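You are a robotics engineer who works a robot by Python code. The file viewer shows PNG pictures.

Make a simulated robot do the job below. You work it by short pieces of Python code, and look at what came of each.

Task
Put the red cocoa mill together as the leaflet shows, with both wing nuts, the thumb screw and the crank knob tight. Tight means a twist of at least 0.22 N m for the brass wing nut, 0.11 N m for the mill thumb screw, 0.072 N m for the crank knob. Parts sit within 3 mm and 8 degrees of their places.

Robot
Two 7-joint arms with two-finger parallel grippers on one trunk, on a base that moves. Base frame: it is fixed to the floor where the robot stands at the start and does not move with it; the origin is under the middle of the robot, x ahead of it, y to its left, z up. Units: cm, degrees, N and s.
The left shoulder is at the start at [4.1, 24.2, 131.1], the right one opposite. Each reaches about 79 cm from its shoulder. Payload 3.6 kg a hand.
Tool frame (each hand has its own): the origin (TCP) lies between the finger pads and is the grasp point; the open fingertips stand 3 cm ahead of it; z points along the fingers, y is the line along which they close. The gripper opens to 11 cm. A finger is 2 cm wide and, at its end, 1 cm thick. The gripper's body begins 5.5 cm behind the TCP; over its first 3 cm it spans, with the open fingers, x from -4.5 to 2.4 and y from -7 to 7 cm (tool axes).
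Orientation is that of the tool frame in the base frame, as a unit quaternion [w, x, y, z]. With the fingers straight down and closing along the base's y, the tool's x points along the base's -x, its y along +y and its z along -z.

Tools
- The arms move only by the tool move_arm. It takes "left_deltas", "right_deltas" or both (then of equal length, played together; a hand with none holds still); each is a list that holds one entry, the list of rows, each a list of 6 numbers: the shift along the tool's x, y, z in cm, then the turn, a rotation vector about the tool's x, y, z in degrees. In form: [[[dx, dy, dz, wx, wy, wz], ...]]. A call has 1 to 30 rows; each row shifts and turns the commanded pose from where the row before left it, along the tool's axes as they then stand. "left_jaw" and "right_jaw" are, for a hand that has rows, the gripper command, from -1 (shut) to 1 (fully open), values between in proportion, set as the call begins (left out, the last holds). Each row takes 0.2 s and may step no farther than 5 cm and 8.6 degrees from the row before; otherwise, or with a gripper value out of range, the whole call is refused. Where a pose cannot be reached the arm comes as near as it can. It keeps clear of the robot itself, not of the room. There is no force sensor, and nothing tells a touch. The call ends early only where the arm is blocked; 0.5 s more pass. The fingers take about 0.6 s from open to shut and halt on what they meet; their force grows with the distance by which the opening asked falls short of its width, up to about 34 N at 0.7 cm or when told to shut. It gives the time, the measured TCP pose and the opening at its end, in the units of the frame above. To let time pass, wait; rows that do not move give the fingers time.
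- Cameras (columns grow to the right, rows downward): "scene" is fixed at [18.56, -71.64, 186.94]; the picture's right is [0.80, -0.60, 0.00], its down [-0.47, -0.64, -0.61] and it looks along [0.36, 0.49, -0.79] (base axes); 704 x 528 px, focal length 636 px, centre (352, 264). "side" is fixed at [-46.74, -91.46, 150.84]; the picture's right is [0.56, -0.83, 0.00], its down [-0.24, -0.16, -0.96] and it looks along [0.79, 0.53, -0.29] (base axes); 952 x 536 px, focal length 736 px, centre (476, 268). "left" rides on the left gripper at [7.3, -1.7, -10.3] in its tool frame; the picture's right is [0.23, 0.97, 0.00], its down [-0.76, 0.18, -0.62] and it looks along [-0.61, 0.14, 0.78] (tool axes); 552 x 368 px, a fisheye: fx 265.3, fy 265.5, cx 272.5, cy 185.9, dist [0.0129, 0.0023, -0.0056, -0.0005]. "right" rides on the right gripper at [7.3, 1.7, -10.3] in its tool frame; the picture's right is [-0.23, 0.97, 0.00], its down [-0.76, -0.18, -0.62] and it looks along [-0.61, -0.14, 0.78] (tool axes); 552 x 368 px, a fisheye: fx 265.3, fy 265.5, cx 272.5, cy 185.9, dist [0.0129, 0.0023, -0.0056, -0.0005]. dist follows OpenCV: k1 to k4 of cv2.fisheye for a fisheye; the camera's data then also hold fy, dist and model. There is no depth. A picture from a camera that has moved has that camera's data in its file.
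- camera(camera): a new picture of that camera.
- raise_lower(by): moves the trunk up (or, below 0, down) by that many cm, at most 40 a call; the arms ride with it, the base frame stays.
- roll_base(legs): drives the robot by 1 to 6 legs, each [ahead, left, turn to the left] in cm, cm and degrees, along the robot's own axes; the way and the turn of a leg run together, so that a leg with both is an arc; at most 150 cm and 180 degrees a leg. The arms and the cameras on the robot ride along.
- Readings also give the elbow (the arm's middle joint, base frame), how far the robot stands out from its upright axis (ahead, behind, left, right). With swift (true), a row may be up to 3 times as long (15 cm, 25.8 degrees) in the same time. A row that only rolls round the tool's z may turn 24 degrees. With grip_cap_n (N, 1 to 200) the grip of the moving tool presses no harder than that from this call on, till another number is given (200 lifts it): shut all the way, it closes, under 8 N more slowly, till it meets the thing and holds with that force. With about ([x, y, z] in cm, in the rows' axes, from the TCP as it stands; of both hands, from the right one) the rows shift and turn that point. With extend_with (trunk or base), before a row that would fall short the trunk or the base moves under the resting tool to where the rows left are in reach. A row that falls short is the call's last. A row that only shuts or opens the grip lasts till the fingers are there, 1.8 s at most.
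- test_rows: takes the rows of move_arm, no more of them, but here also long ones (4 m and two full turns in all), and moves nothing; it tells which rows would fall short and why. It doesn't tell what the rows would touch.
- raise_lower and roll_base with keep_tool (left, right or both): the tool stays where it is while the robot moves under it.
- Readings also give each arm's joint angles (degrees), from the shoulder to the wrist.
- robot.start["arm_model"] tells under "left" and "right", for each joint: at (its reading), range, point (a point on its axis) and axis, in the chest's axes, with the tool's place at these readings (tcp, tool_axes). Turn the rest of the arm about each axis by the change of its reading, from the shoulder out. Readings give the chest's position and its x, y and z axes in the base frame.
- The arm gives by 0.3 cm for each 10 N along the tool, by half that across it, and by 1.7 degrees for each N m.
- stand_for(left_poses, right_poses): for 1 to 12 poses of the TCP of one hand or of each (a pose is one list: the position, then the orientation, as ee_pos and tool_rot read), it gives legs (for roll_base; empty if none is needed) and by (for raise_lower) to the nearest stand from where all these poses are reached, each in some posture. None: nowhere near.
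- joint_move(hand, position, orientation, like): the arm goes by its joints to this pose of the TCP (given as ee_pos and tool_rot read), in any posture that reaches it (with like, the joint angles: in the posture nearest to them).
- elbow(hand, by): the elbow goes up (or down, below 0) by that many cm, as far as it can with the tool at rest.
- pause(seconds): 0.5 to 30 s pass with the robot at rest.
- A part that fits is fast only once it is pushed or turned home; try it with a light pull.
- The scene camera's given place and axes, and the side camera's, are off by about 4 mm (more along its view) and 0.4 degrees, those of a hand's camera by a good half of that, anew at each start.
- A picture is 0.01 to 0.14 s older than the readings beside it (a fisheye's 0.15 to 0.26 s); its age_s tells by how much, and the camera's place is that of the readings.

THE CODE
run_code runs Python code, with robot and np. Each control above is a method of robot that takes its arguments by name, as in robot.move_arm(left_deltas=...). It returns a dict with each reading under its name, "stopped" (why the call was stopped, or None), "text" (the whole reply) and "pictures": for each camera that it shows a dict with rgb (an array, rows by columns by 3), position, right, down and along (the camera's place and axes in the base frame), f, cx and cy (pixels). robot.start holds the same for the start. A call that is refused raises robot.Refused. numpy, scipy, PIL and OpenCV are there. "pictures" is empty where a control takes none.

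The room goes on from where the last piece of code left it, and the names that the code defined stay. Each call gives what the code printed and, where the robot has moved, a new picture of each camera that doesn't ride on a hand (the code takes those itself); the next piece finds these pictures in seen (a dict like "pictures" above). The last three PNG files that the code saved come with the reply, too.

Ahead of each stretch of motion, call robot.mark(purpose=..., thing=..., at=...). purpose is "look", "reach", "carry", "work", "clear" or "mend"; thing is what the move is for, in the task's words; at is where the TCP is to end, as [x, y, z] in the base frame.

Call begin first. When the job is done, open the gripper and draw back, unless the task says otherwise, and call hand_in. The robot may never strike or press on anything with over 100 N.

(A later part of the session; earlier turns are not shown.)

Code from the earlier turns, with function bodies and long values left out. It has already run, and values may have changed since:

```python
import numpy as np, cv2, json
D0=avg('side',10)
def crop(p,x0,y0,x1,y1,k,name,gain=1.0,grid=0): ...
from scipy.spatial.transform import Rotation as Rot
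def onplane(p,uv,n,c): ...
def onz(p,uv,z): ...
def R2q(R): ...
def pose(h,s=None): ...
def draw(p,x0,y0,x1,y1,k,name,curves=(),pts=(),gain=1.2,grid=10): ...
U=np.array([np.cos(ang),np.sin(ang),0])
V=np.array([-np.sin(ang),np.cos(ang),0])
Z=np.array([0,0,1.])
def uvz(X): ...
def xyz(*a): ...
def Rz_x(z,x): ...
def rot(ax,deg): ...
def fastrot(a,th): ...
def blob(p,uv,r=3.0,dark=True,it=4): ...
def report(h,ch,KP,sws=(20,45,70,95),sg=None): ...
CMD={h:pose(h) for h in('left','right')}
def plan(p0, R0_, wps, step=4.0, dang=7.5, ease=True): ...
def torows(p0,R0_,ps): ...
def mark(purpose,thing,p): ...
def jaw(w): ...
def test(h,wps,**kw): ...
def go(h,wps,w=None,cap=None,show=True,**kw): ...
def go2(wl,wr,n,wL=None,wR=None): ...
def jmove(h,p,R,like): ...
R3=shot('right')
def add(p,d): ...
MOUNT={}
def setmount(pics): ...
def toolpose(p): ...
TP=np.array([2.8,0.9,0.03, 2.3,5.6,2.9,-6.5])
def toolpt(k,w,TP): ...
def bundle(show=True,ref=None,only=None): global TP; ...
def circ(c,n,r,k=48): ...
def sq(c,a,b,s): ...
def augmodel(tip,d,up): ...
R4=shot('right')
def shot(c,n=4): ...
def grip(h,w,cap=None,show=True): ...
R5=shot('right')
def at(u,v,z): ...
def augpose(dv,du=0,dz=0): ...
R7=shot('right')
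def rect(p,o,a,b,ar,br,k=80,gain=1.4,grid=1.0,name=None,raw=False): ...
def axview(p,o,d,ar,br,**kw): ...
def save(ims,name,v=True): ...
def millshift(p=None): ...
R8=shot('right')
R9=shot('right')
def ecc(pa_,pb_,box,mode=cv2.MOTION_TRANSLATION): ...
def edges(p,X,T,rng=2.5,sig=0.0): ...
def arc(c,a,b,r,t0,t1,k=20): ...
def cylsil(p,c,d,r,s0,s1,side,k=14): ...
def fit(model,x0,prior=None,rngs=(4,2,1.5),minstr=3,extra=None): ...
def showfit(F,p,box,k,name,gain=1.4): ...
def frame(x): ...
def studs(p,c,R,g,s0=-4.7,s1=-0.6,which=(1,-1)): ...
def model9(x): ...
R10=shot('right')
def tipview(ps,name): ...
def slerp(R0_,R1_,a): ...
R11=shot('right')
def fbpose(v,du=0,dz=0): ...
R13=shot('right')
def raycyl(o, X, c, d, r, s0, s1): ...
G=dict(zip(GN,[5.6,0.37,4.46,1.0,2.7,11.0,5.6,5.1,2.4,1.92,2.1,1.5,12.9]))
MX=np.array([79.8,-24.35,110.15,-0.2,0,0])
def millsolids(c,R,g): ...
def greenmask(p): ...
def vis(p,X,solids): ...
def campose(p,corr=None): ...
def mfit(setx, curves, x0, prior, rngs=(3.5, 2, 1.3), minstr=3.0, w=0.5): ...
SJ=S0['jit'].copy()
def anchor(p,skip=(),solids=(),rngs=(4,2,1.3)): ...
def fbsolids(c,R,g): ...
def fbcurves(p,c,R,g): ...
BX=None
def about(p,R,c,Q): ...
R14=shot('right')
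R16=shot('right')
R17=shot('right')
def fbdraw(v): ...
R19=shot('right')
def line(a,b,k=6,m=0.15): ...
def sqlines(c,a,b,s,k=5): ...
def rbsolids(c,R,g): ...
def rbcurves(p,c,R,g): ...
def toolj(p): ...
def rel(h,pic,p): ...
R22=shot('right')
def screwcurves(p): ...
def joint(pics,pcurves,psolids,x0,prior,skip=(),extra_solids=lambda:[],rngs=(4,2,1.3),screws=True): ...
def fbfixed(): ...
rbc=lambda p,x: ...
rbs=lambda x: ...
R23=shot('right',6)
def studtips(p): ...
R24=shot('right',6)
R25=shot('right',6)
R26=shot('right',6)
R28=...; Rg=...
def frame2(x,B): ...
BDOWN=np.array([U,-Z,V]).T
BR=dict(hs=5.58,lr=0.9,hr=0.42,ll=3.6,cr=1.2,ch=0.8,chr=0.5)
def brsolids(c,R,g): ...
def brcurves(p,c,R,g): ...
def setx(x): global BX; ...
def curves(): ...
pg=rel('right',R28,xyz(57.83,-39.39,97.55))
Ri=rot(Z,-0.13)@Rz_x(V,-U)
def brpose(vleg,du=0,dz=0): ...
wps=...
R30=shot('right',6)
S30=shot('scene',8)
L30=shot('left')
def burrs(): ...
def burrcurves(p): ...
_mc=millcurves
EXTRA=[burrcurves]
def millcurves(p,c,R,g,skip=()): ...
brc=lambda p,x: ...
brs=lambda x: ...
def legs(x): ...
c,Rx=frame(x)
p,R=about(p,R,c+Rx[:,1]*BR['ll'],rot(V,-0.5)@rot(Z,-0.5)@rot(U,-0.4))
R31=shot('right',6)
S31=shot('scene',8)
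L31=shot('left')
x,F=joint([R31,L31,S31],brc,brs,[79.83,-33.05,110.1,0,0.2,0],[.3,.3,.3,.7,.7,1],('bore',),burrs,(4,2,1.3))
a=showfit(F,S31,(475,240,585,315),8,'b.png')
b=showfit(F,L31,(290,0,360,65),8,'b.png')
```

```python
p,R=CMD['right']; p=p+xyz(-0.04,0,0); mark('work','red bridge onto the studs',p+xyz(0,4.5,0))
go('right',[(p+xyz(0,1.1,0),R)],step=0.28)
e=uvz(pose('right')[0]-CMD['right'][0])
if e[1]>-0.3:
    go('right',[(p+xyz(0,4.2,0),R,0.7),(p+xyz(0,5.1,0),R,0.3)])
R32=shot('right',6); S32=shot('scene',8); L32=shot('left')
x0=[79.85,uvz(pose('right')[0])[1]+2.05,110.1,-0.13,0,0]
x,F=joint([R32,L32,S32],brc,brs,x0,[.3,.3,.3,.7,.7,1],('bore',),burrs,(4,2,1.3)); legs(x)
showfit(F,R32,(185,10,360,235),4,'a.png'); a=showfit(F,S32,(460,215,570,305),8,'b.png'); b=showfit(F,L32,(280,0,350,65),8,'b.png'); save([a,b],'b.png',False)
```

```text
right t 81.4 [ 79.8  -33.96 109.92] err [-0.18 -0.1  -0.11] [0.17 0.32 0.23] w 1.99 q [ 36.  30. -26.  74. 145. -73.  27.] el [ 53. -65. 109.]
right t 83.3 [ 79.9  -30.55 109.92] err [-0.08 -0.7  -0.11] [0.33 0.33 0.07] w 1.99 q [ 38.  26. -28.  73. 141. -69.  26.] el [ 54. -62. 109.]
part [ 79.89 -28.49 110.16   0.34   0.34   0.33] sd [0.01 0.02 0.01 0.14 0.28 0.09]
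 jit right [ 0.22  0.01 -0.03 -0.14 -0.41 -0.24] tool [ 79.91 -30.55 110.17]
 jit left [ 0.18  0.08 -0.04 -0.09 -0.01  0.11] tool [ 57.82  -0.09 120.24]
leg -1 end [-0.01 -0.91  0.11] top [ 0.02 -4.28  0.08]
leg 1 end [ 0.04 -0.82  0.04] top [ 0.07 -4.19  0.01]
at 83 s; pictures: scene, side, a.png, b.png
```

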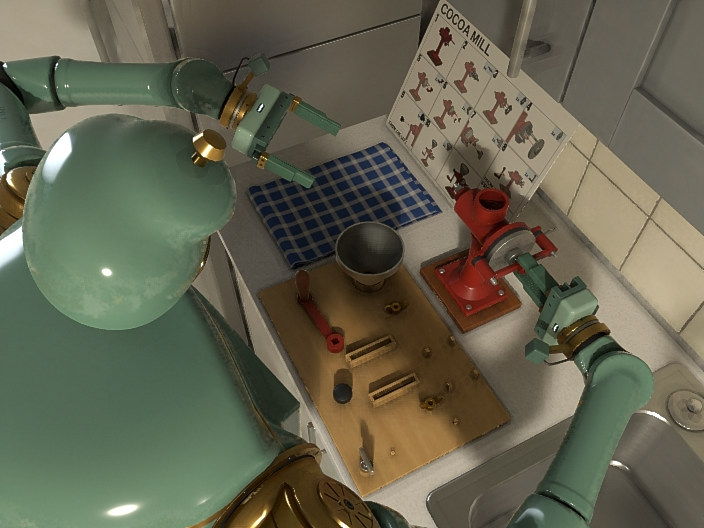

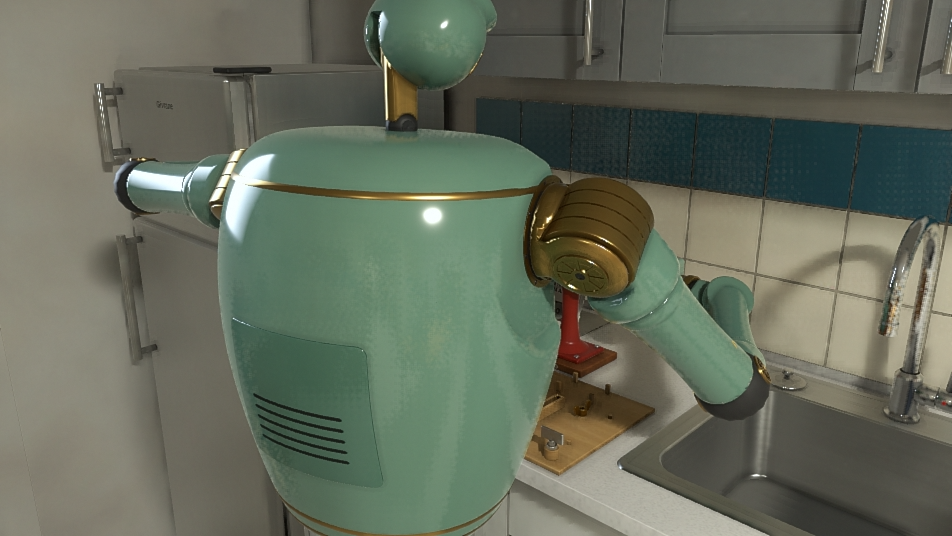

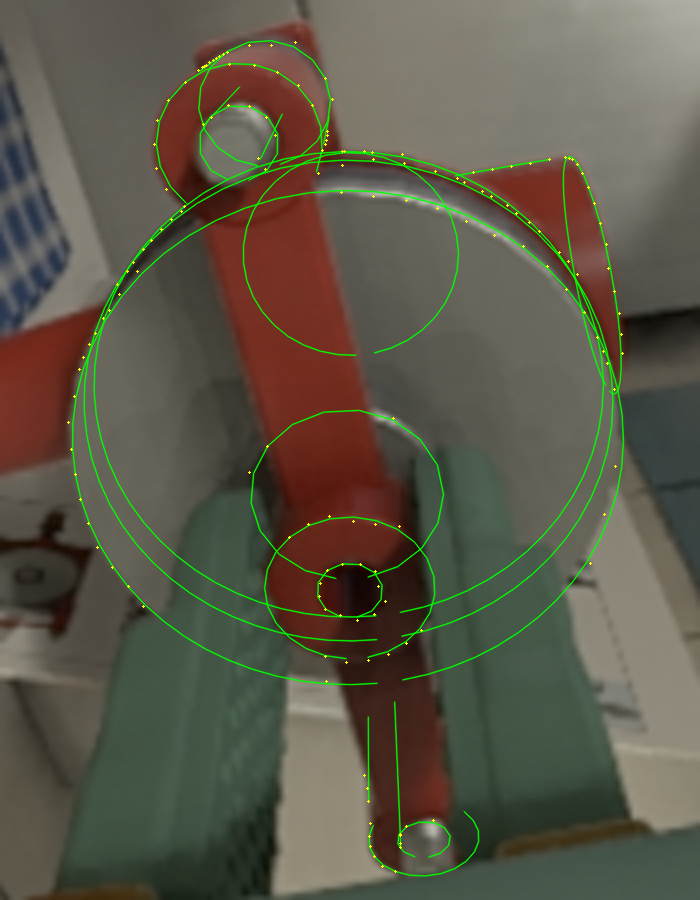

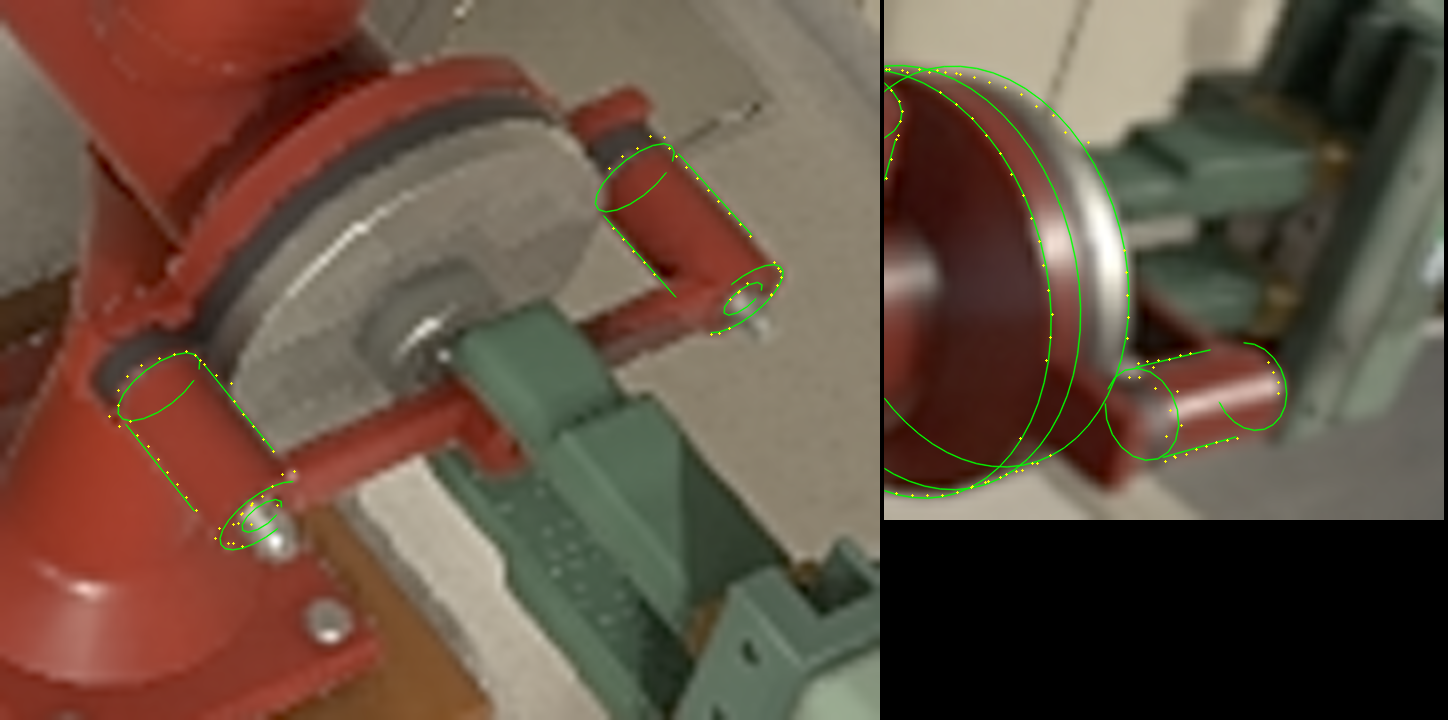

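```python
p,R=CMD['right']
go('right',[(p+xyz(0,-0.9,0),R,0.35)])
e=uvz(pose('right')[0])
def Rzz(a): return fastrot(np.array([0,0,1.]),np.radians(a))
def path(Ps,Rfun,n):
    # smooth spline through the points, orientation from Rfun(s)
    from scipy.interpolate import CubicSpline, PchipInterpolator
    Ps=np.array(Ps); d=np.r_[0,np.cumsum(np.linalg.norm(np.diff(Ps,axis=0),axis=1)**0.7)]; d/=d[-1]
    f=PchipInterpolator(d,Ps) ; return [(f(s),Rfun(s),5) for s in np.linspace(0,1,n+1)[1:]]
if e[1]>-30.68:
    p,R=CMD['right']; mark('clear','red bridge',xyz(79.8,-34.5,110))
    go('right',[(p+xyz(0,0.2,0),R)]*2+[(p+xyz(0,-3.6,0),R,1.8)],w=3.2,show=False)
    Rn=Rz_x(-Z,U); pn=xyz(61.37,-35.3,94.9)
    Rs=Rz_x(V,-U)
    wps=path([CMD['right'][0],xyz(74,-38,109),xyz(65,-37,104.5),pn+xyz(0,0,3.6)],lambda s:rot(U,-90*s)@Rs@Rzz(-180*s),27)
    print(test('right',wps,dang=8.4))
    mark('reach','first brass wing nut',pn); go('right',wps,dang=8.4)
    R33=shot('right',6); S33=shot('scene',8); crop(R33,0,0,552,368,2,'a.png',1.4); crop(S33,460,205,575,305,9,'b.png',1.4); crop(R33,225,70,325,180,9,'c.png',1.6,10)
```

```text
right t 84.4 [ 79.93 -30.78 109.9 ] err [-0.05 -0.03 -0.13] [0.01 0.3  0.07] w 1.99 q [ 38.  27. -27.  74. 141. -70.  27.] el [ 54. -63. 109.]
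at 84 s; pictures: scene, side
```

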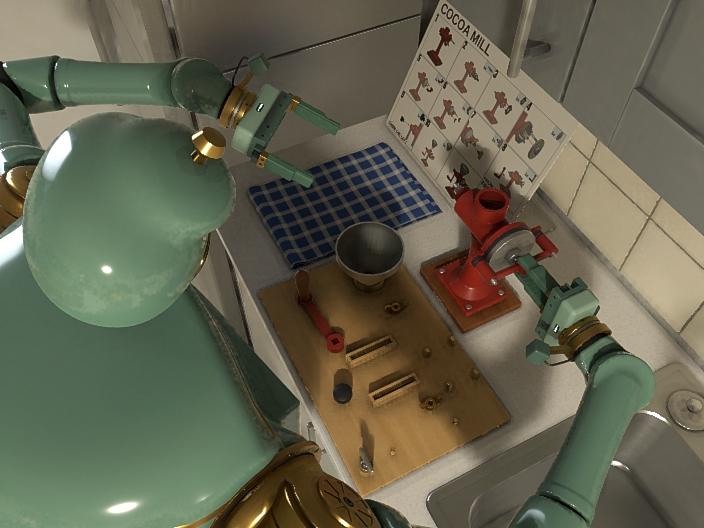

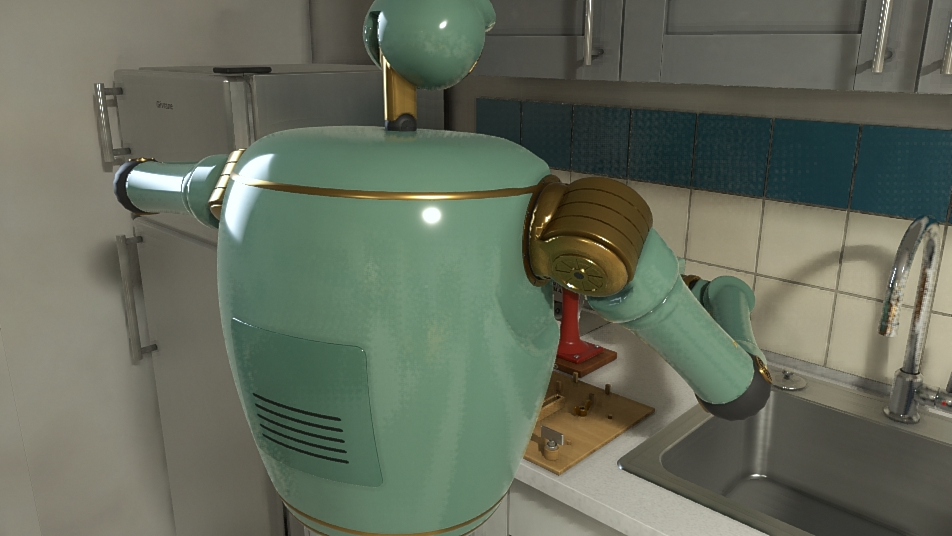

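```python
p,R=CMD['right']; mark('work','red bridge: press it back home',xyz(79.9,-30.55,110))
go('right',[(p+xyz(0,1.1,0),R,0.3)])
p,R=CMD['right']; mark('clear','red bridge',xyz(79.8,-34.5,110))
go('right',[(p+xyz(0,-0.7,0),R,0.4)],show=False); grip('right',3.2)
p,R=CMD['right']
Rn=Rz_x(-Z,U); pn=xyz(61.37,-35.3,94.9); Rs=Rz_x(V,-U)
wps=[(p+xyz(0,-3.4,0),R,1.8)]+path([p+xyz(0,-3.4,0),xyz(74,-38,109),xyz(65,-37,104.5),pn+xyz(0,0,3.6)],lambda s:rot(U,-90*s)@Rs@Rzz(-180*s),27)
print(test('right',wps,dang=8.4))
go('right',wps[:1],show=False)
mark('reach','first brass wing nut',pn); go('right',wps[1:],dang=8.4)
R33=shot('right',6); S33=shot('scene',8); crop(R33,0,0,552,368,2,'a.png',1.4); crop(S33,460,205,575,305,9,'b.png',1.4); crop(R33,225,70,325,180,9,'c.png',1.6,10)
```

```text
right t 85.4 [ 79.94 -30.52 109.93] err [-0.03 -0.87 -0.1 ] [-0.07  0.22 -0.02] w 1.99 q [ 38.  26. -28.  74. 141. -69.  27.] el [ 54. -63. 109.]
grip 3.21 [ 80.03 -30.36 109.95] None t 86.8
every row is in reach
right t 93.3 [ 61.26 -35.46  98.45] err [-0.11 -0.16 -0.05] [-0.04  0.46  0.1 ] w 3.21 q [  49.   32.  -64.  115.  103. -130.  -48.] el [ 56. -64. 112.]
at 93 s; pictures: scene, side, a.png, b.png, c.png
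```

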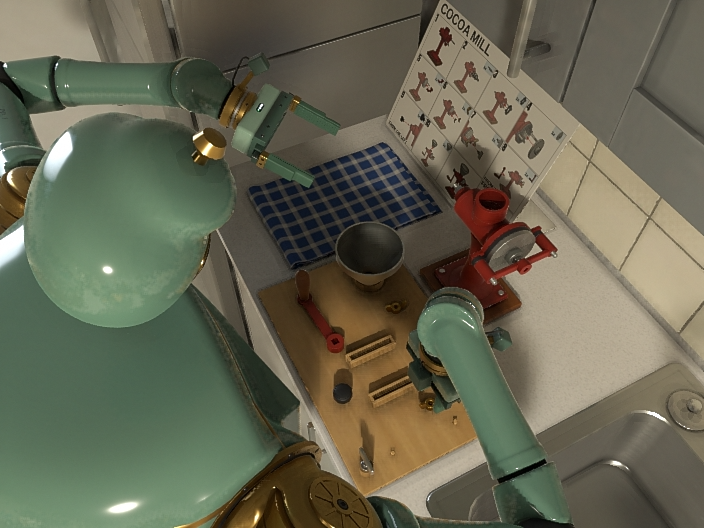

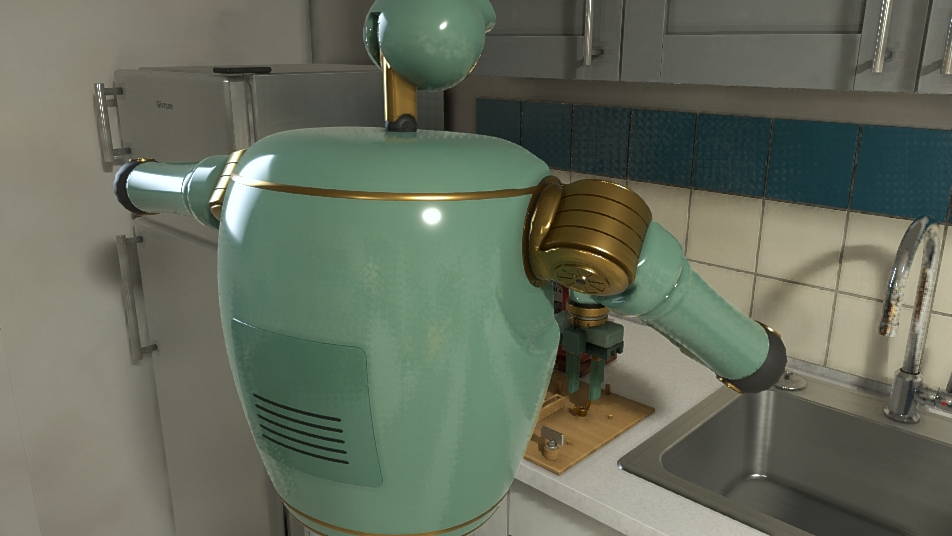

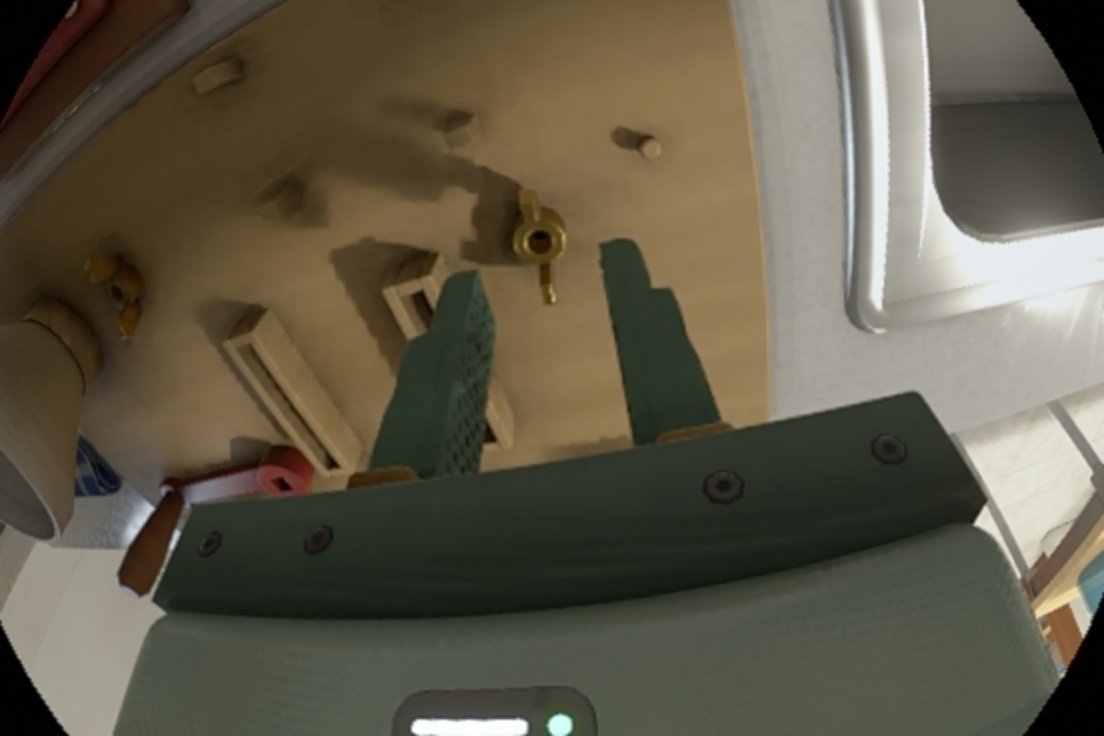

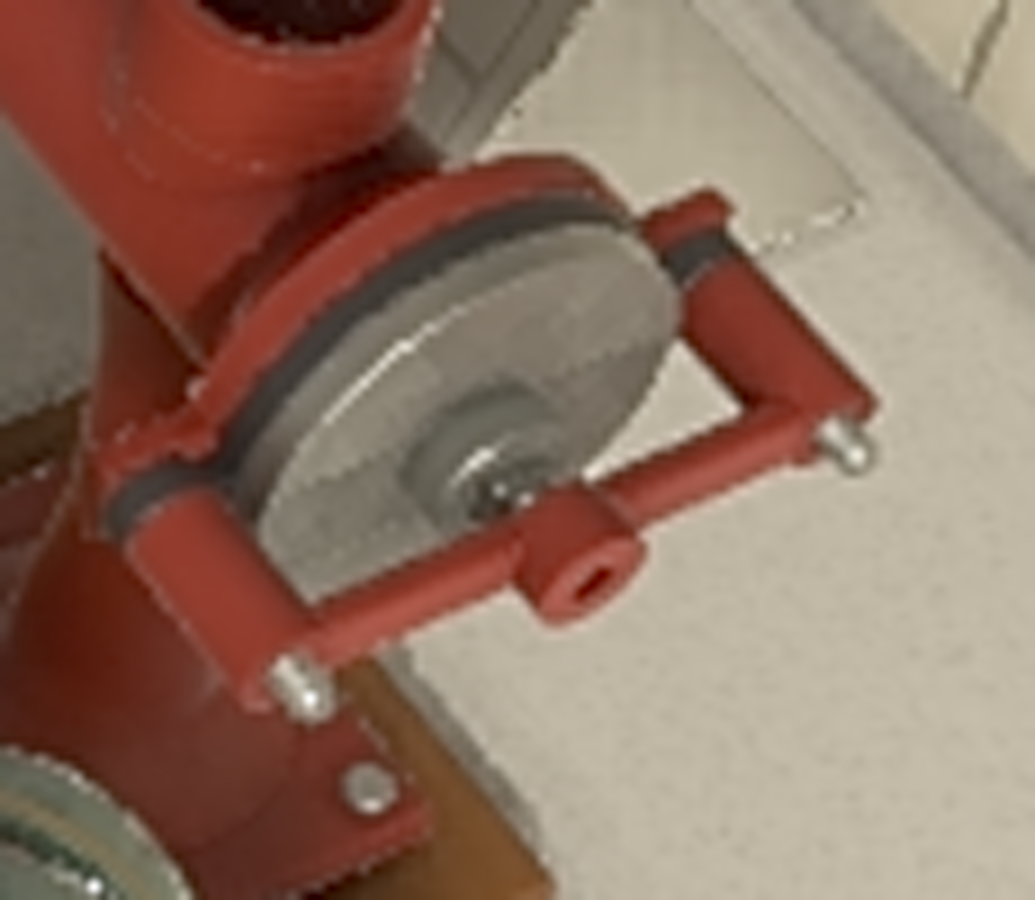

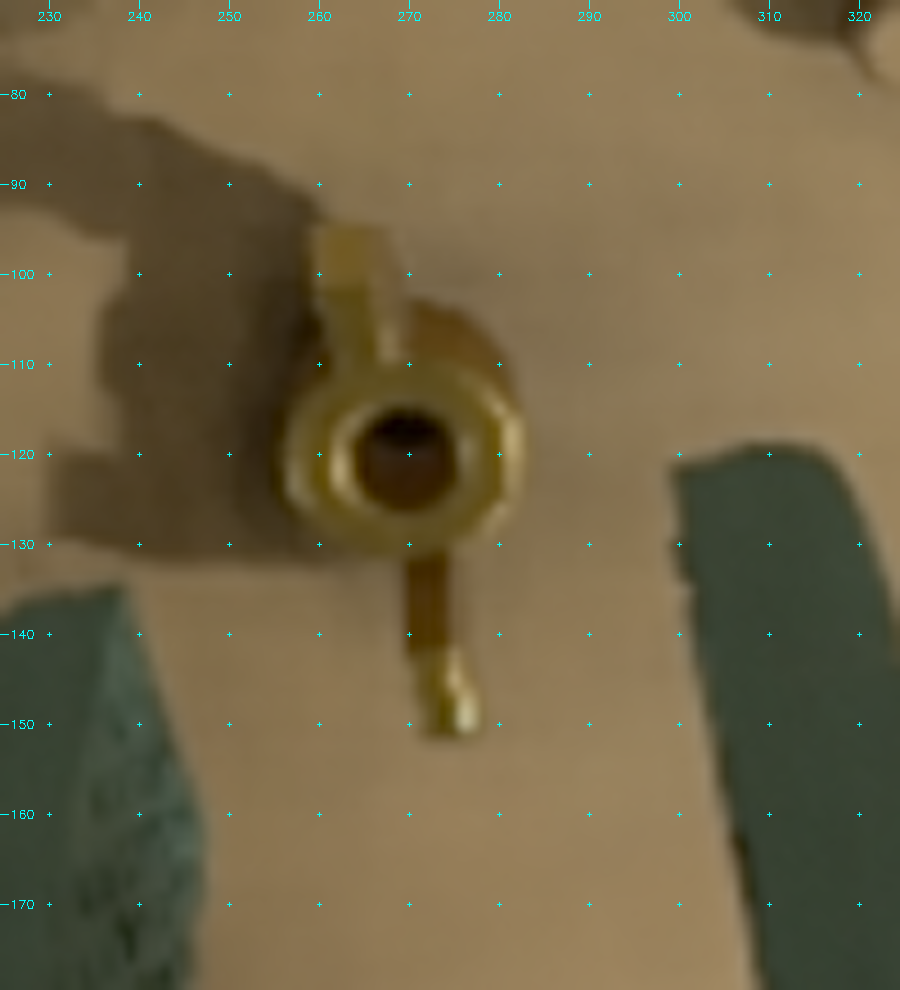

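```python
D33=shot('side',8); D33['jit']=D0['jit']
on=xyz(61.37,-35.3,91.75)
save([rect(p,on,U,Z,(-3,3),(-0.8,3),k=75,grid=0.5,gain=1.7) for p in(R3,R4,D33)],'a.png',False)
on2=xyz(65.66,-16.6,91.75)
save([rect(p,on2,U,Z,(-3,3),(-0.8,3),k=75,grid=0.5,gain=1.7) for p in(R3,R7,R30)],'b.png',False)
WN=dict(r=0.88,h=1.15,hr=0.37,rb=0.92)
def wnsolids(c,R,g): # origin: centre of the seat face, d: towards the stud
    a,d,b=R.T; return [(c,d,min(g['r'],g['rb']),-g['h'],0),(c-1.2*d,a,0.3,0.8,2.2),(c-1.2*d,a,0.3,-2.2,-0.8)]
def wncurves(p,c,R,g):
    a,d,b=R.T; t=c-g['h']*d
    return [arc(t,a,b,g['r'],25,155,12),arc(t,a,b,g['r'],205,335,12),arc(t,a,b,g['hr'],0,330,12),arc(c,a,b,g['rb'],25,155,12),arc(c,a,b,g['rb'],205,335,12)]
PR=[R33,R19,R4,R28,R3]; R33['jit']=np.zeros(6); J0=[p['jit'].copy() for p in PR]
def setx(x):
    global BX
    BX=np.r_[x[:3],0,0,0]; WN.update(zip(['r','h','hr','rb'],x[3:7]))
    for i,p in enumerate(PR): p['jit']=np.r_[x[7+3*i:10+3*i],J0[i][3:]]
def curves():
    c,R=frame2(BX,BDOWN); so=wnsolids(c,R,WN); return [(p,X,T,so) for p in PR for X,T in wncurves(p,c,R,WN)]
x,sd,F=mfit(setx,curves,[61.37,-35.3,91.75,.88,1.15,.37,.92]+list(np.concatenate([j[:3] for j in J0])),[.3,.3,.2,.1,.2,.1,.1]+[.15]*3+[.05]*12,(4,2,1.3)); print(x[:7],sd[:7],x[7:10])
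save([showfit(F,R33,(245,88,295,158),9,'c.png',1.7),showfit(F,R19,(168,62,238,112),9,'c.png',1.7)],'c.png',False)
t,R=toolj(R33); print('tool',uvz(t)); WNX=BX.copy()
print([uvz(onz(R33,uv,93.9)) for uv in[(263,95),(274.5,151)]])
```

```text
[ 61.41 -35.25  91.79   0.86   1.11   0.4    0.84] [0.03 0.03 0.06 0.01 0.03 0.01 0.01] [ 0.    0.11 -0.03]
tool [ 61.07 -35.33  98.66]
[array([ 63.25, -35.29,  93.9 ]), array([ 59.32, -35.1 ,  93.9 ])]
at 93 s; pictures: a.png, b.png, c.png
```

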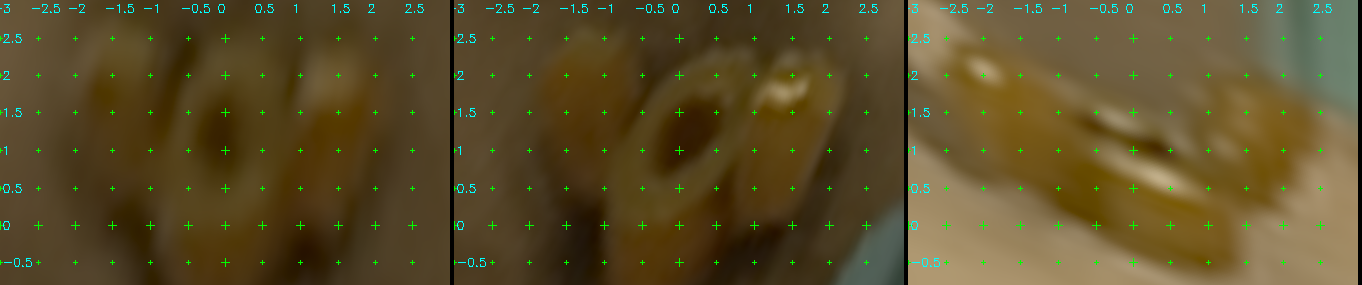

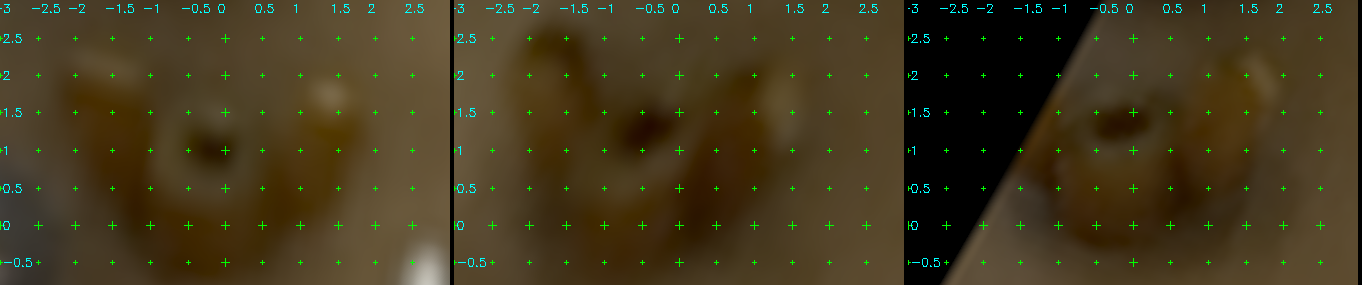

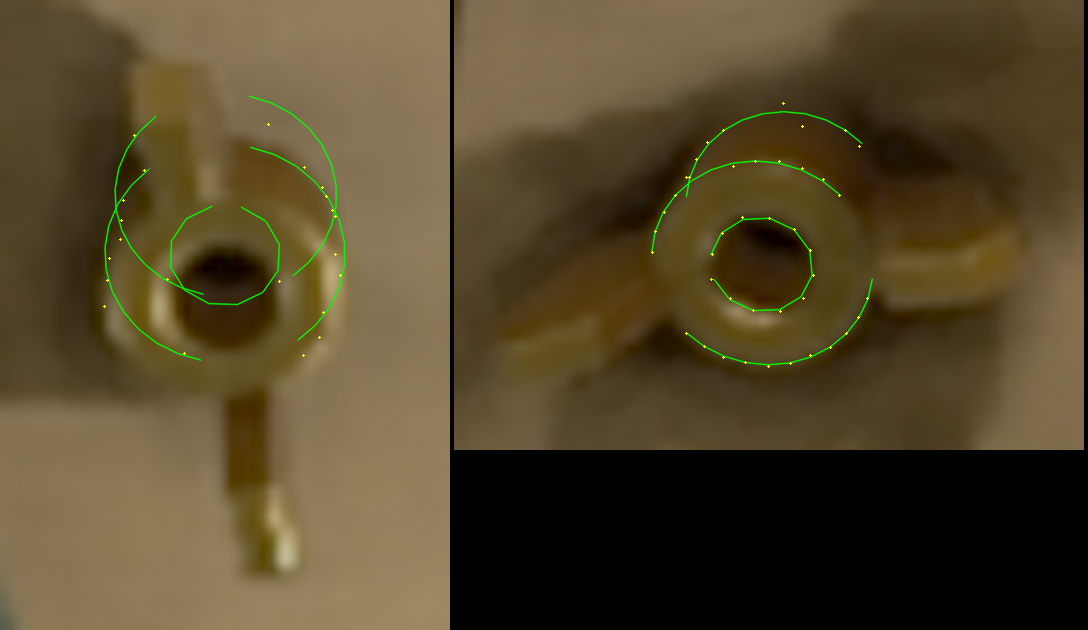

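```python
R33['jit']=np.zeros(6); print(uvz(onz(R33,(269.7,120.6),92.9)),uvz(toolj(R33)[0]),uvz(pose('right')[0]))
for p in (R11,R13,R14,R16,R17,R19,R22,R23,R24,R25,R26,R28,R30,R31,R32,R33,R4,R5,R7,R8,R9,R10):
    t,R=pose('right',p['st']); campose(p); j=p.get('jit'); 
    print(R.T@(p['position']-t),np.degrees(Rot.from_matrix(R.T@p['_R']).as_rotvec()),'| jit in tool',None if j is None else R.T@p['_R']@j[:3],None if j is None else R.T@p['_R']@j[3:], 'x',uvz(R[:,0]).round(0),'z',uvz(R[:,2]).round(0))
print(MOUNT['right'][0])
```

```text
[ 61.18 -35.21  92.9 ] [ 61.13 -35.35  98.57] [ 61.26 -35.46  98.45]
[  7.46   1.64 -10.23] [-27.61 -34.68  98.68] | jit in tool [ 0.07 -0.06 -0.04] [0.   0.03 0.14] x [-1. -0. -0.] z [ 0. -0. -1.]
[  7.4    1.77 -10.22] [-27.37 -34.43  98.7 ] | jit in tool [-0.09 -0.1  -0.01] [ 0.02 -0.    0.16] x [-1. -0. -0.] z [ 0.  0. -1.]
[  7.45   1.77 -10.43] [-27.39 -34.59  98.88] | jit in tool [-0.14 -0.26  0.2 ] [-0.03 -0.19 -0.28] x [-1.  0.  0.] z [-0. -0. -1.]
[  7.29   1.75 -10.4 ] [-27.38 -34.43  98.77] | jit in tool None None x [-0. -1. -0.] z [-0.  0. -1.]
[  7.43   1.73 -10.37] [-27.41 -34.53  98.77] | jit in tool None None x [-0. -1. -0.] z [-0.  0. -1.]
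[  7.31   1.59 -10.23] [-27.33 -34.69  98.57] | jit in tool [-0.    0.03 -0.13] [0.   0.01 0.03] x [-0. -1. -0.] z [-0.  0. -1.]
[  7.27   1.92 -10.29] [-27.51 -34.6   98.86] | jit in tool [ 0.21 -0.12 -0.08] [0.07 0.36 0.13] x [-0. -1. -0.] z [ 0.  0. -1.]
[  7.22   1.86 -10.36] [-27.36 -34.71  98.71] | jit in tool [ 0.03 -0.03  0.08] [0.   0.22 0.06] x [-0. -1. -0.] z [ 0.  0. -1.]
[  7.46   1.69 -10.34] [-27.39 -34.46  98.7 ] | jit in tool [ 0.01 -0.02  0.07] [0.04 0.05 0.04] x [-0. -1. -0.] z [ 0.  0. -1.]
[  7.3    1.87 -10.45] [-27.3  -34.51  98.88] | jit in tool [ 0.02 -0.05  0.22] [0.04 0.19 0.07] x [ 0. -1. -0.] z [ 0.  0. -1.]
[  7.25   1.78 -10.21] [-27.39 -34.54  98.72] | jit in tool [ 0.09 -0.02  0.04] [0.04 0.13 0.02] x [-0. -1. -0.] z [ 0.  0. -1.]
[  7.31   1.8  -10.3 ] [-27.43 -34.53  98.58] | jit in tool [-0.17 -0.1  -0.18] [ 0.18  0.03 -0.43] x [-1.  0. -0.] z [ 0. -0. -1.]
[  7.36   1.82 -10.36] [-27.35 -34.43  98.75] | jit in tool [ 0.06  0.19 -0.1 ] [-0.05 -0.03  0.  ] x [-1.  0.  0.] z [ 0.  1. -0.]
[  7.29   1.78 -10.3 ] [-27.37 -34.42  98.92] | jit in tool [-0.03  0.1   0.02] [-0.14  0.04  0.14] x [-1.  0. -0.] z [ 0.  1. -0.]
[  7.34   1.83 -10.26] [-27.41 -34.63  98.66] | jit in tool [-0.04  0.22 -0.03] [ 0.49 -0.03  0.06] x [-1.  0. -0.] z [ 0.  1. -0.]
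[  7.15   1.6  -10.46] [-27.24 -34.54  98.62] | jit in tool [0. 0. 0.] [0. 0. 0.] x [ 1.  0. -0.] z [-0. -0. -1.]
[  7.36   1.69 -10.26] [-27.45 -34.53  98.76] | jit in tool [-0.03  0.16 -0.  ] [-0.03  0.03 -0.04] x [-0.  0.  1.] z [-0.  1. -0.]
[  7.51   1.63 -10.36] [-27.34 -34.56  98.74] | jit in tool None None x [-0.  0.  1.] z [-0.  1. -0.]
[  7.52   1.62 -10.41] [-27.4  -34.56  98.68] | jit in tool None None x [0. 1. 1.] z [-0.  1. -1.]
[  7.41   1.64 -10.33] [-27.36 -34.57  98.64] | jit in tool None None x [0. 1. 1.] z [ 0.  1. -1.]
[  7.37   1.73 -10.23] [-27.33 -34.56  98.64] | jit in tool [-0.03 -0.02 -0.04] [-0.03 -0.08  0.09] x [0. 0. 1.] z [ 0.  1. -0.]
[  7.36   1.68 -10.4 ] [-27.39 -34.52  98.71] | jit in tool [-0.04 -0.04  0.13] [0.   0.01 0.  ] x [0. 0. 1.] z [-0.  1. -0.]
[  7.31   1.69 -10.32]
at 93 s; pictures: none, as the robot has not moved
```

```python
p,R=CMD['right']; pn=xyz(uvz(p)[0]+0.05,uvz(p)[1]+0.12,95.0)
go('right',[(pn,Rn)],step=1.2)
grip('right',0)
R34=shot('right',6)
Rw=rot(Z,-0.13)@Rz_x(V,U)
c0,Rm_=frame(MX); stF=c0+Rm_@[G['st']+0.02,0,0]; stN=c0+Rm_@[-G['st']-0.02,0,0]; dM=Rm_[:,1]
pF=stF+dM*(-5.05-3.25-0.7)
mark('carry','first brass wing nut',pF)
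wps=[(pn+xyz(0,0,2.5),Rn,1.3)]+path([pn+xyz(0,0,2.5),xyz(65,-37,103),xyz(77,-38,109),pF+xyz(-0.5,-2,0)],lambda s:rot(Z,-0.13*s)@rot(U,90*s)@Rn,13)+[(pF,Rw,1.1)]
print(test('right',wps)); go('right',wps)
R35=shot('right',6); S35=shot('scene',8); L35=shot('left')
crop(R35,0,0,552,368,2,'a.png',1.4); crop(S35,500,215,600,315,9,'b.png',1.4); save([crop(q,225,90,325,200,6,'c.png',1.6,10) for q in(R34,R35)],'c.png',False)
```

```text
right t 94.2 [ 61.29 -35.16  94.95] err [-0.13  0.02 -0.05] [-0.12  0.1  -0.02] w 3.21 q [  42.   30.  -62.  112.   94. -128.  -54.] el [ 55. -63. 110.]
grip 1.5 [ 61.34 -35.15  95.  ] None t 94.8
every row is in reach
right t 98.6 [ 85.37 -33.21 110.03] err [-0.07  0.06 -0.09] [-0.09  0.15 -0.11] w 1.5 q [  46.   15.   -6.   52.  133.  -95. -147.] el [ 57. -57. 111.]
at 99 s; pictures: scene, side, a.png, b.png, c.png
```

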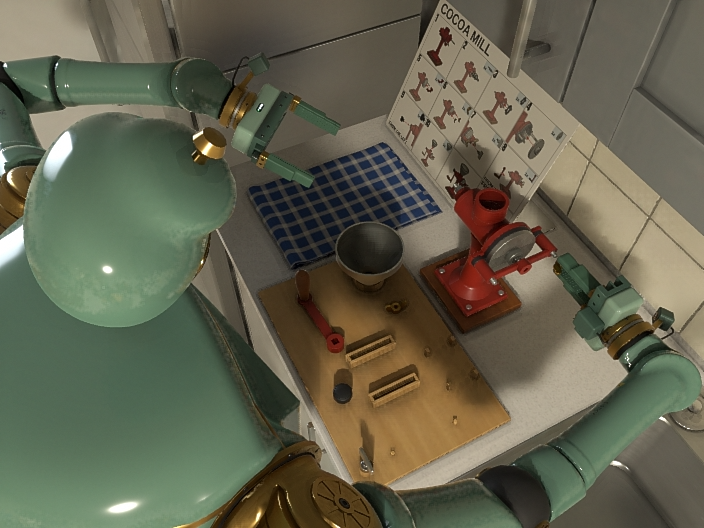

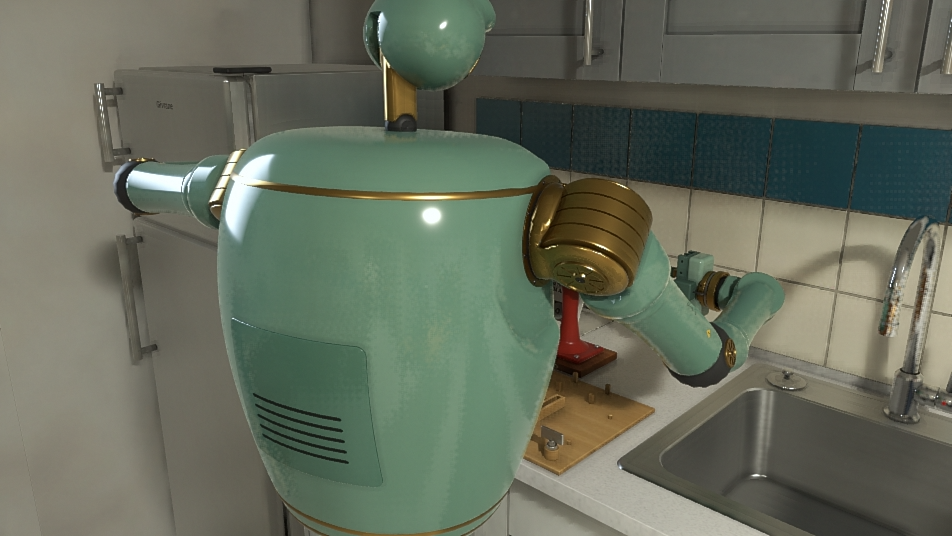

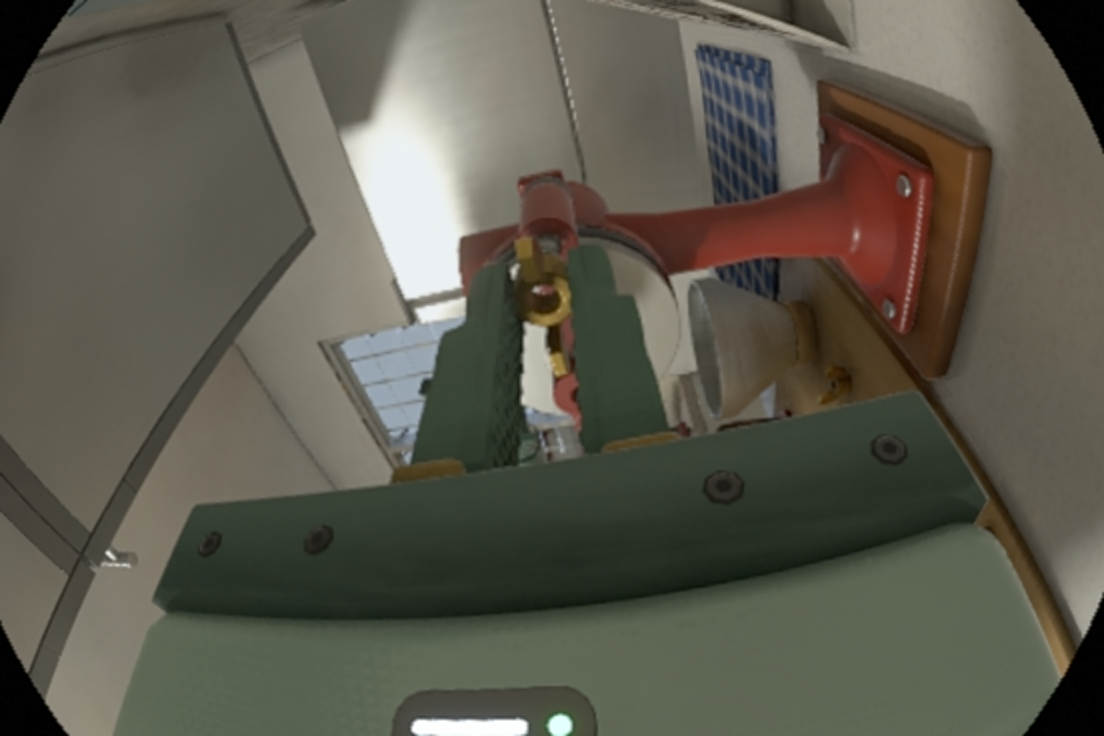

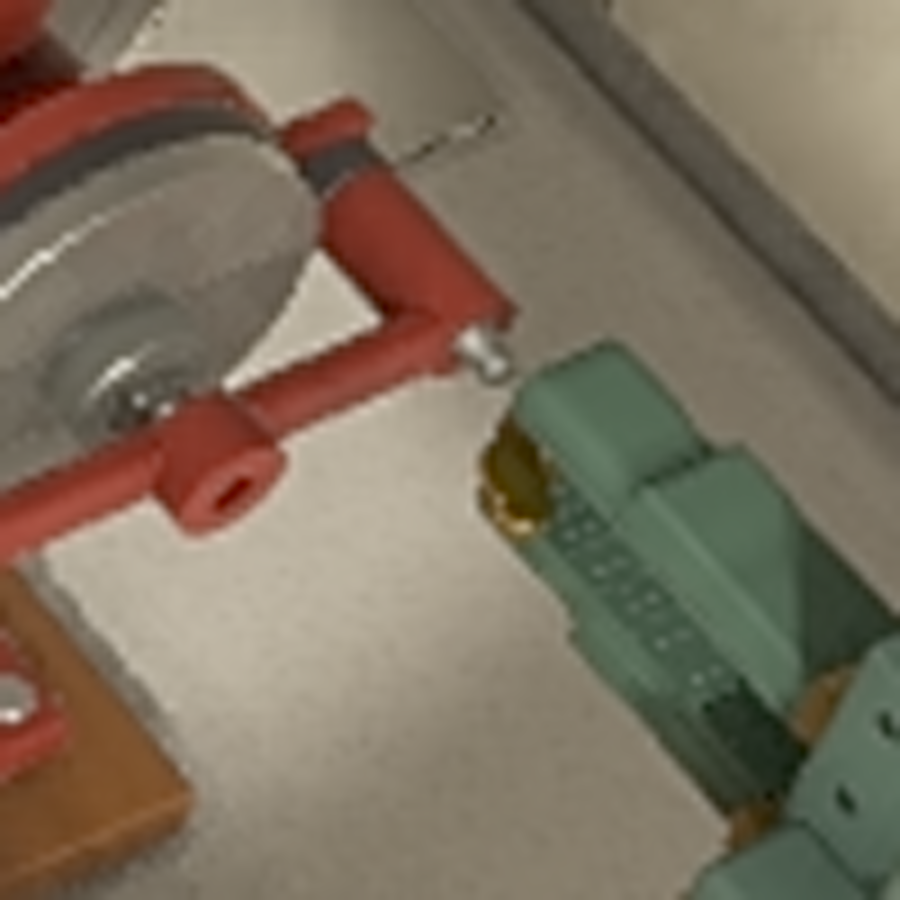

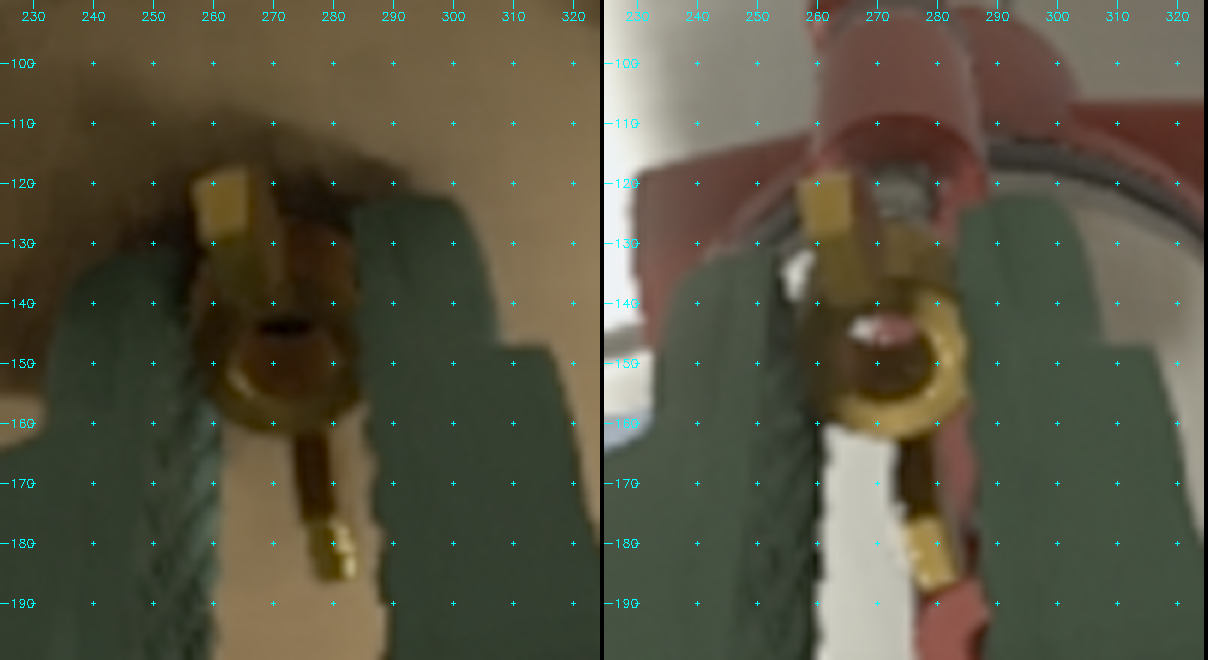

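```python
BRV=-4.17
def bridgefixed(p):
    c,R=frame(MX); return brcurves(p,c+BRV*R[:,1],R,BR)
EXTRA=[burrcurves,bridgefixed]
def asm():
    c,R=frame(MX); return burrs()+brsolids(c+BRV*R[:,1],R,BR)
def intool(p,uv,ztool):
    t,R=toolj(p); X=onplane(p,uv,R[:,2],R[:,2]@t+ztool); return R.T@(X-t)
print('hole in tool',intool(R35,(272.2,149.6),2.1),intool(R34,(272.2,149.3),2.1))
def toolcurves(p,t,R,w):
    # finger outlines, for the scene camera
    return []
def anchor2(p,solids=lambda:[],rngs=(5,2.5,1.3),prior=.12):
    c,R=frame(MX); so=millsolids(c,R,G)+asm()+solids()
    def setx(x): p['jit']=x.copy()
    def curves(): return [(p,X,T,so) for X,T in list(millcurves(p,c,R,G,('bore','sN','sF')).values())+screwcurves(p)]
    x,sd,F=mfit(setx,curves,np.zeros(6),[prior]*3+[.12]*3,rngs); t,Rt=toolj(p); print('anchor',p['cam'],x,sd,'tool',uvz(t),'z',uvz(Rt[:,2])*57.3); return F
def heldnut():
    t,R=toolpose(R35); return [(t+3.2*R[:,2],R[:,2],0.9,-1.2,0),(t+1.8*R[:,2],R[:,0],0.5,-2.1,2.1)]
F=anchor2(R35,heldnut); showfit(F,R35,(220,50,480,220),5,'a.png')
t,R=toolj(R35); n=t+R@intool(R35,(272.2,149.6),2.1); print('nut top rel. to stud',(n-stF)@Rm_)
S35['jit']=SJ
def fing2(t,R,w):
    cs_=[]
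    for sg in(1,-1):
        c=np.array([[-.95,w/2+.11,2.87],[.95,w/2+.11,2.87],[.95,w/2+1.1,2.87],[-.95,w/2+1.1,2.87],[-.95,w/2+.11,2.87]])*[1,sg,1]; cs_.append(t+c@R.T)
    return cs_
draw(S35,535,235,600,310,12,'b.png',fing2(t,R,1.5),[t+R@toolpt(('s',k),0,TP)*1 for k in(1,2,-1,-2)]);
```

```text
hole in tool [-0.02  0.    2.1 ] [0.   0.01 2.1 ]
anchor right [-0.25  0.35 -0.04 -0.02  0.15 -0.06] [0.03 0.03 0.03 0.08 0.07 0.08] tool [ 85.27 -33.45 110.27] z [ 0.17 57.3  -0.18]
nut top rel. to stud [-0.19 -7.08  0.14]
at 99 s; pictures: a.png, b.png
```

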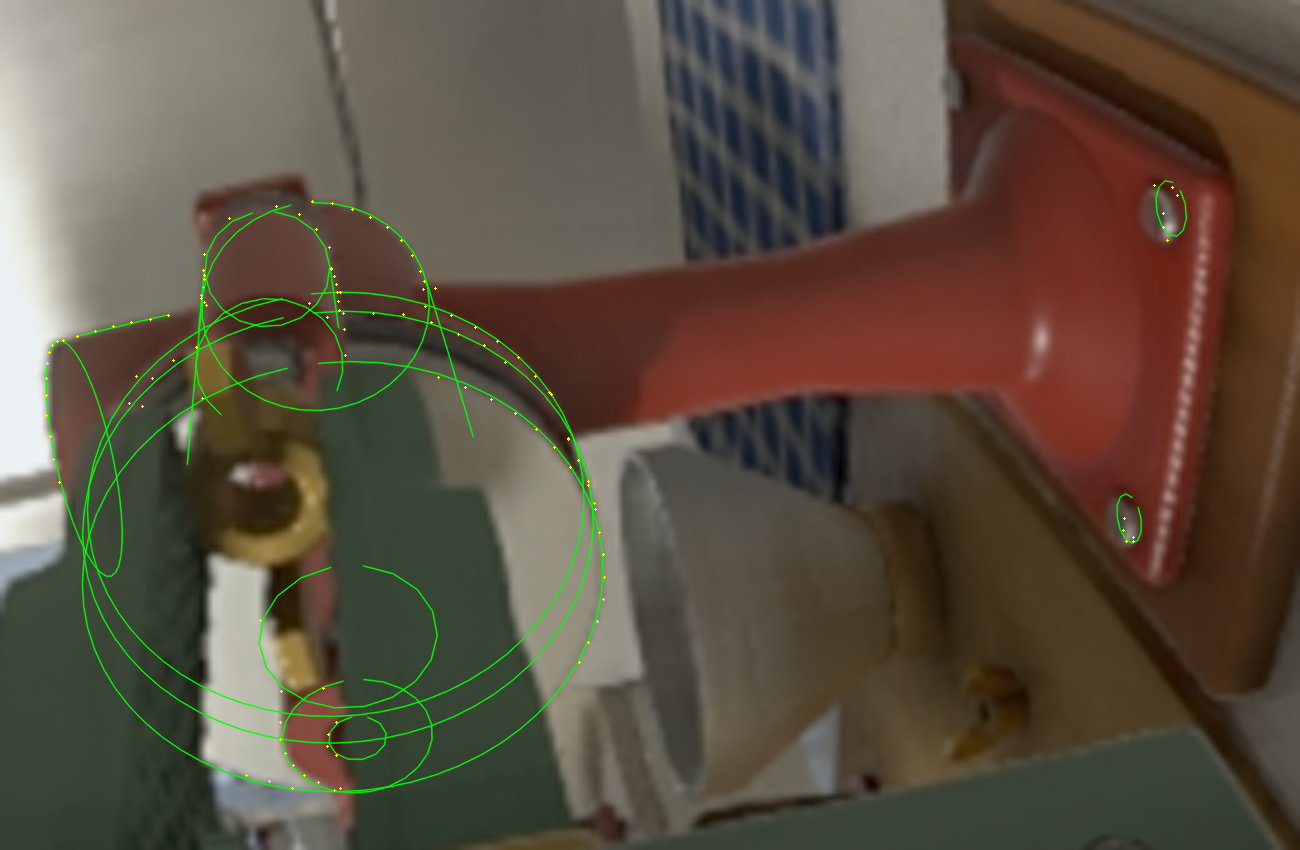

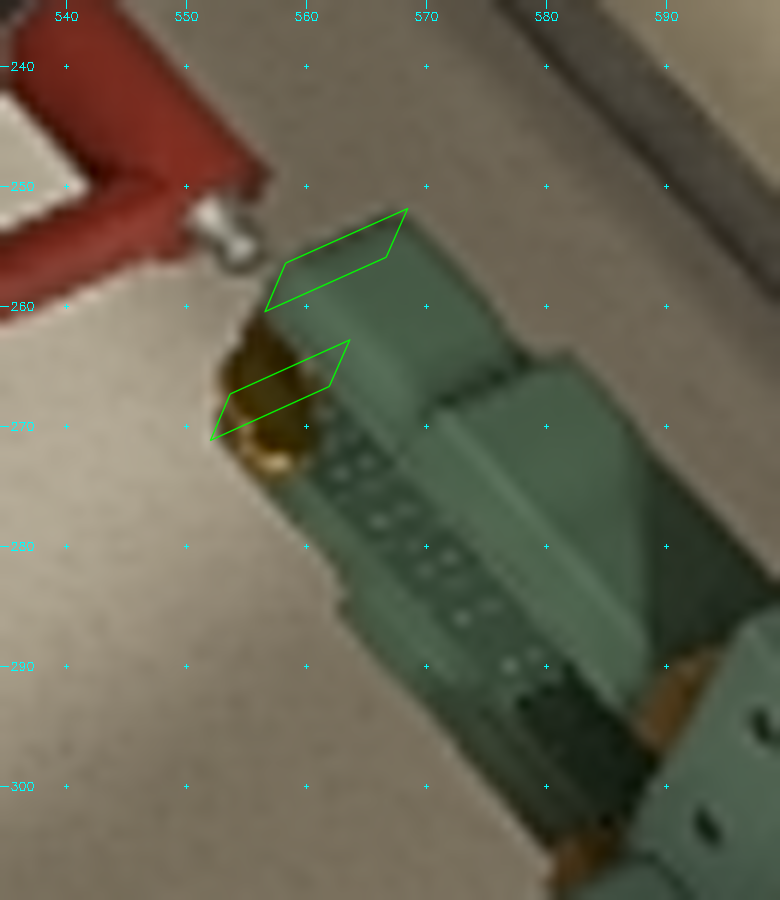

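```python
p,R=CMD['right']; go('right',[(p+xyz(0.15,0.55,-0.13),R)],step=0.4)
R36=shot('right',6)
def heldnut(p=None):
    t,R=toolpose(R36 if p is None else p); return [(t+3.2*R[:,2],R[:,2],0.9,-1.2,0),(t+1.8*R[:,2],R[:,0],0.5,-2.1,2.1)]
F=anchor2(R36,heldnut,prior=.2); showfit(F,R36,(220,50,360,220),6,'a.png')
t,R=toolj(R36); n=t+R@[0,0,3.21]; print('nut face rel. to stud',(n-stF)@Rm_)
```

```text
right t 99.6 [ 85.58 -32.71 109.95] err [-0.01  0.01 -0.04] [-0.09  0.15 -0.11] w 1.5 q [  46.   14.   -6.   51.  132.  -95. -147.] el [ 57. -56. 111.]
anchor right [-0.13  0.07 -0.07  0.11  0.23  0.1 ] [0.03 0.03 0.03 0.08 0.07 0.07] tool [ 85.59 -32.83 110.13] z [ 0.27 57.3  -0.31]
nut face rel. to stud [ 0.15 -5.35 -0.  ]
at 100 s; pictures: scene, side, a.png
```

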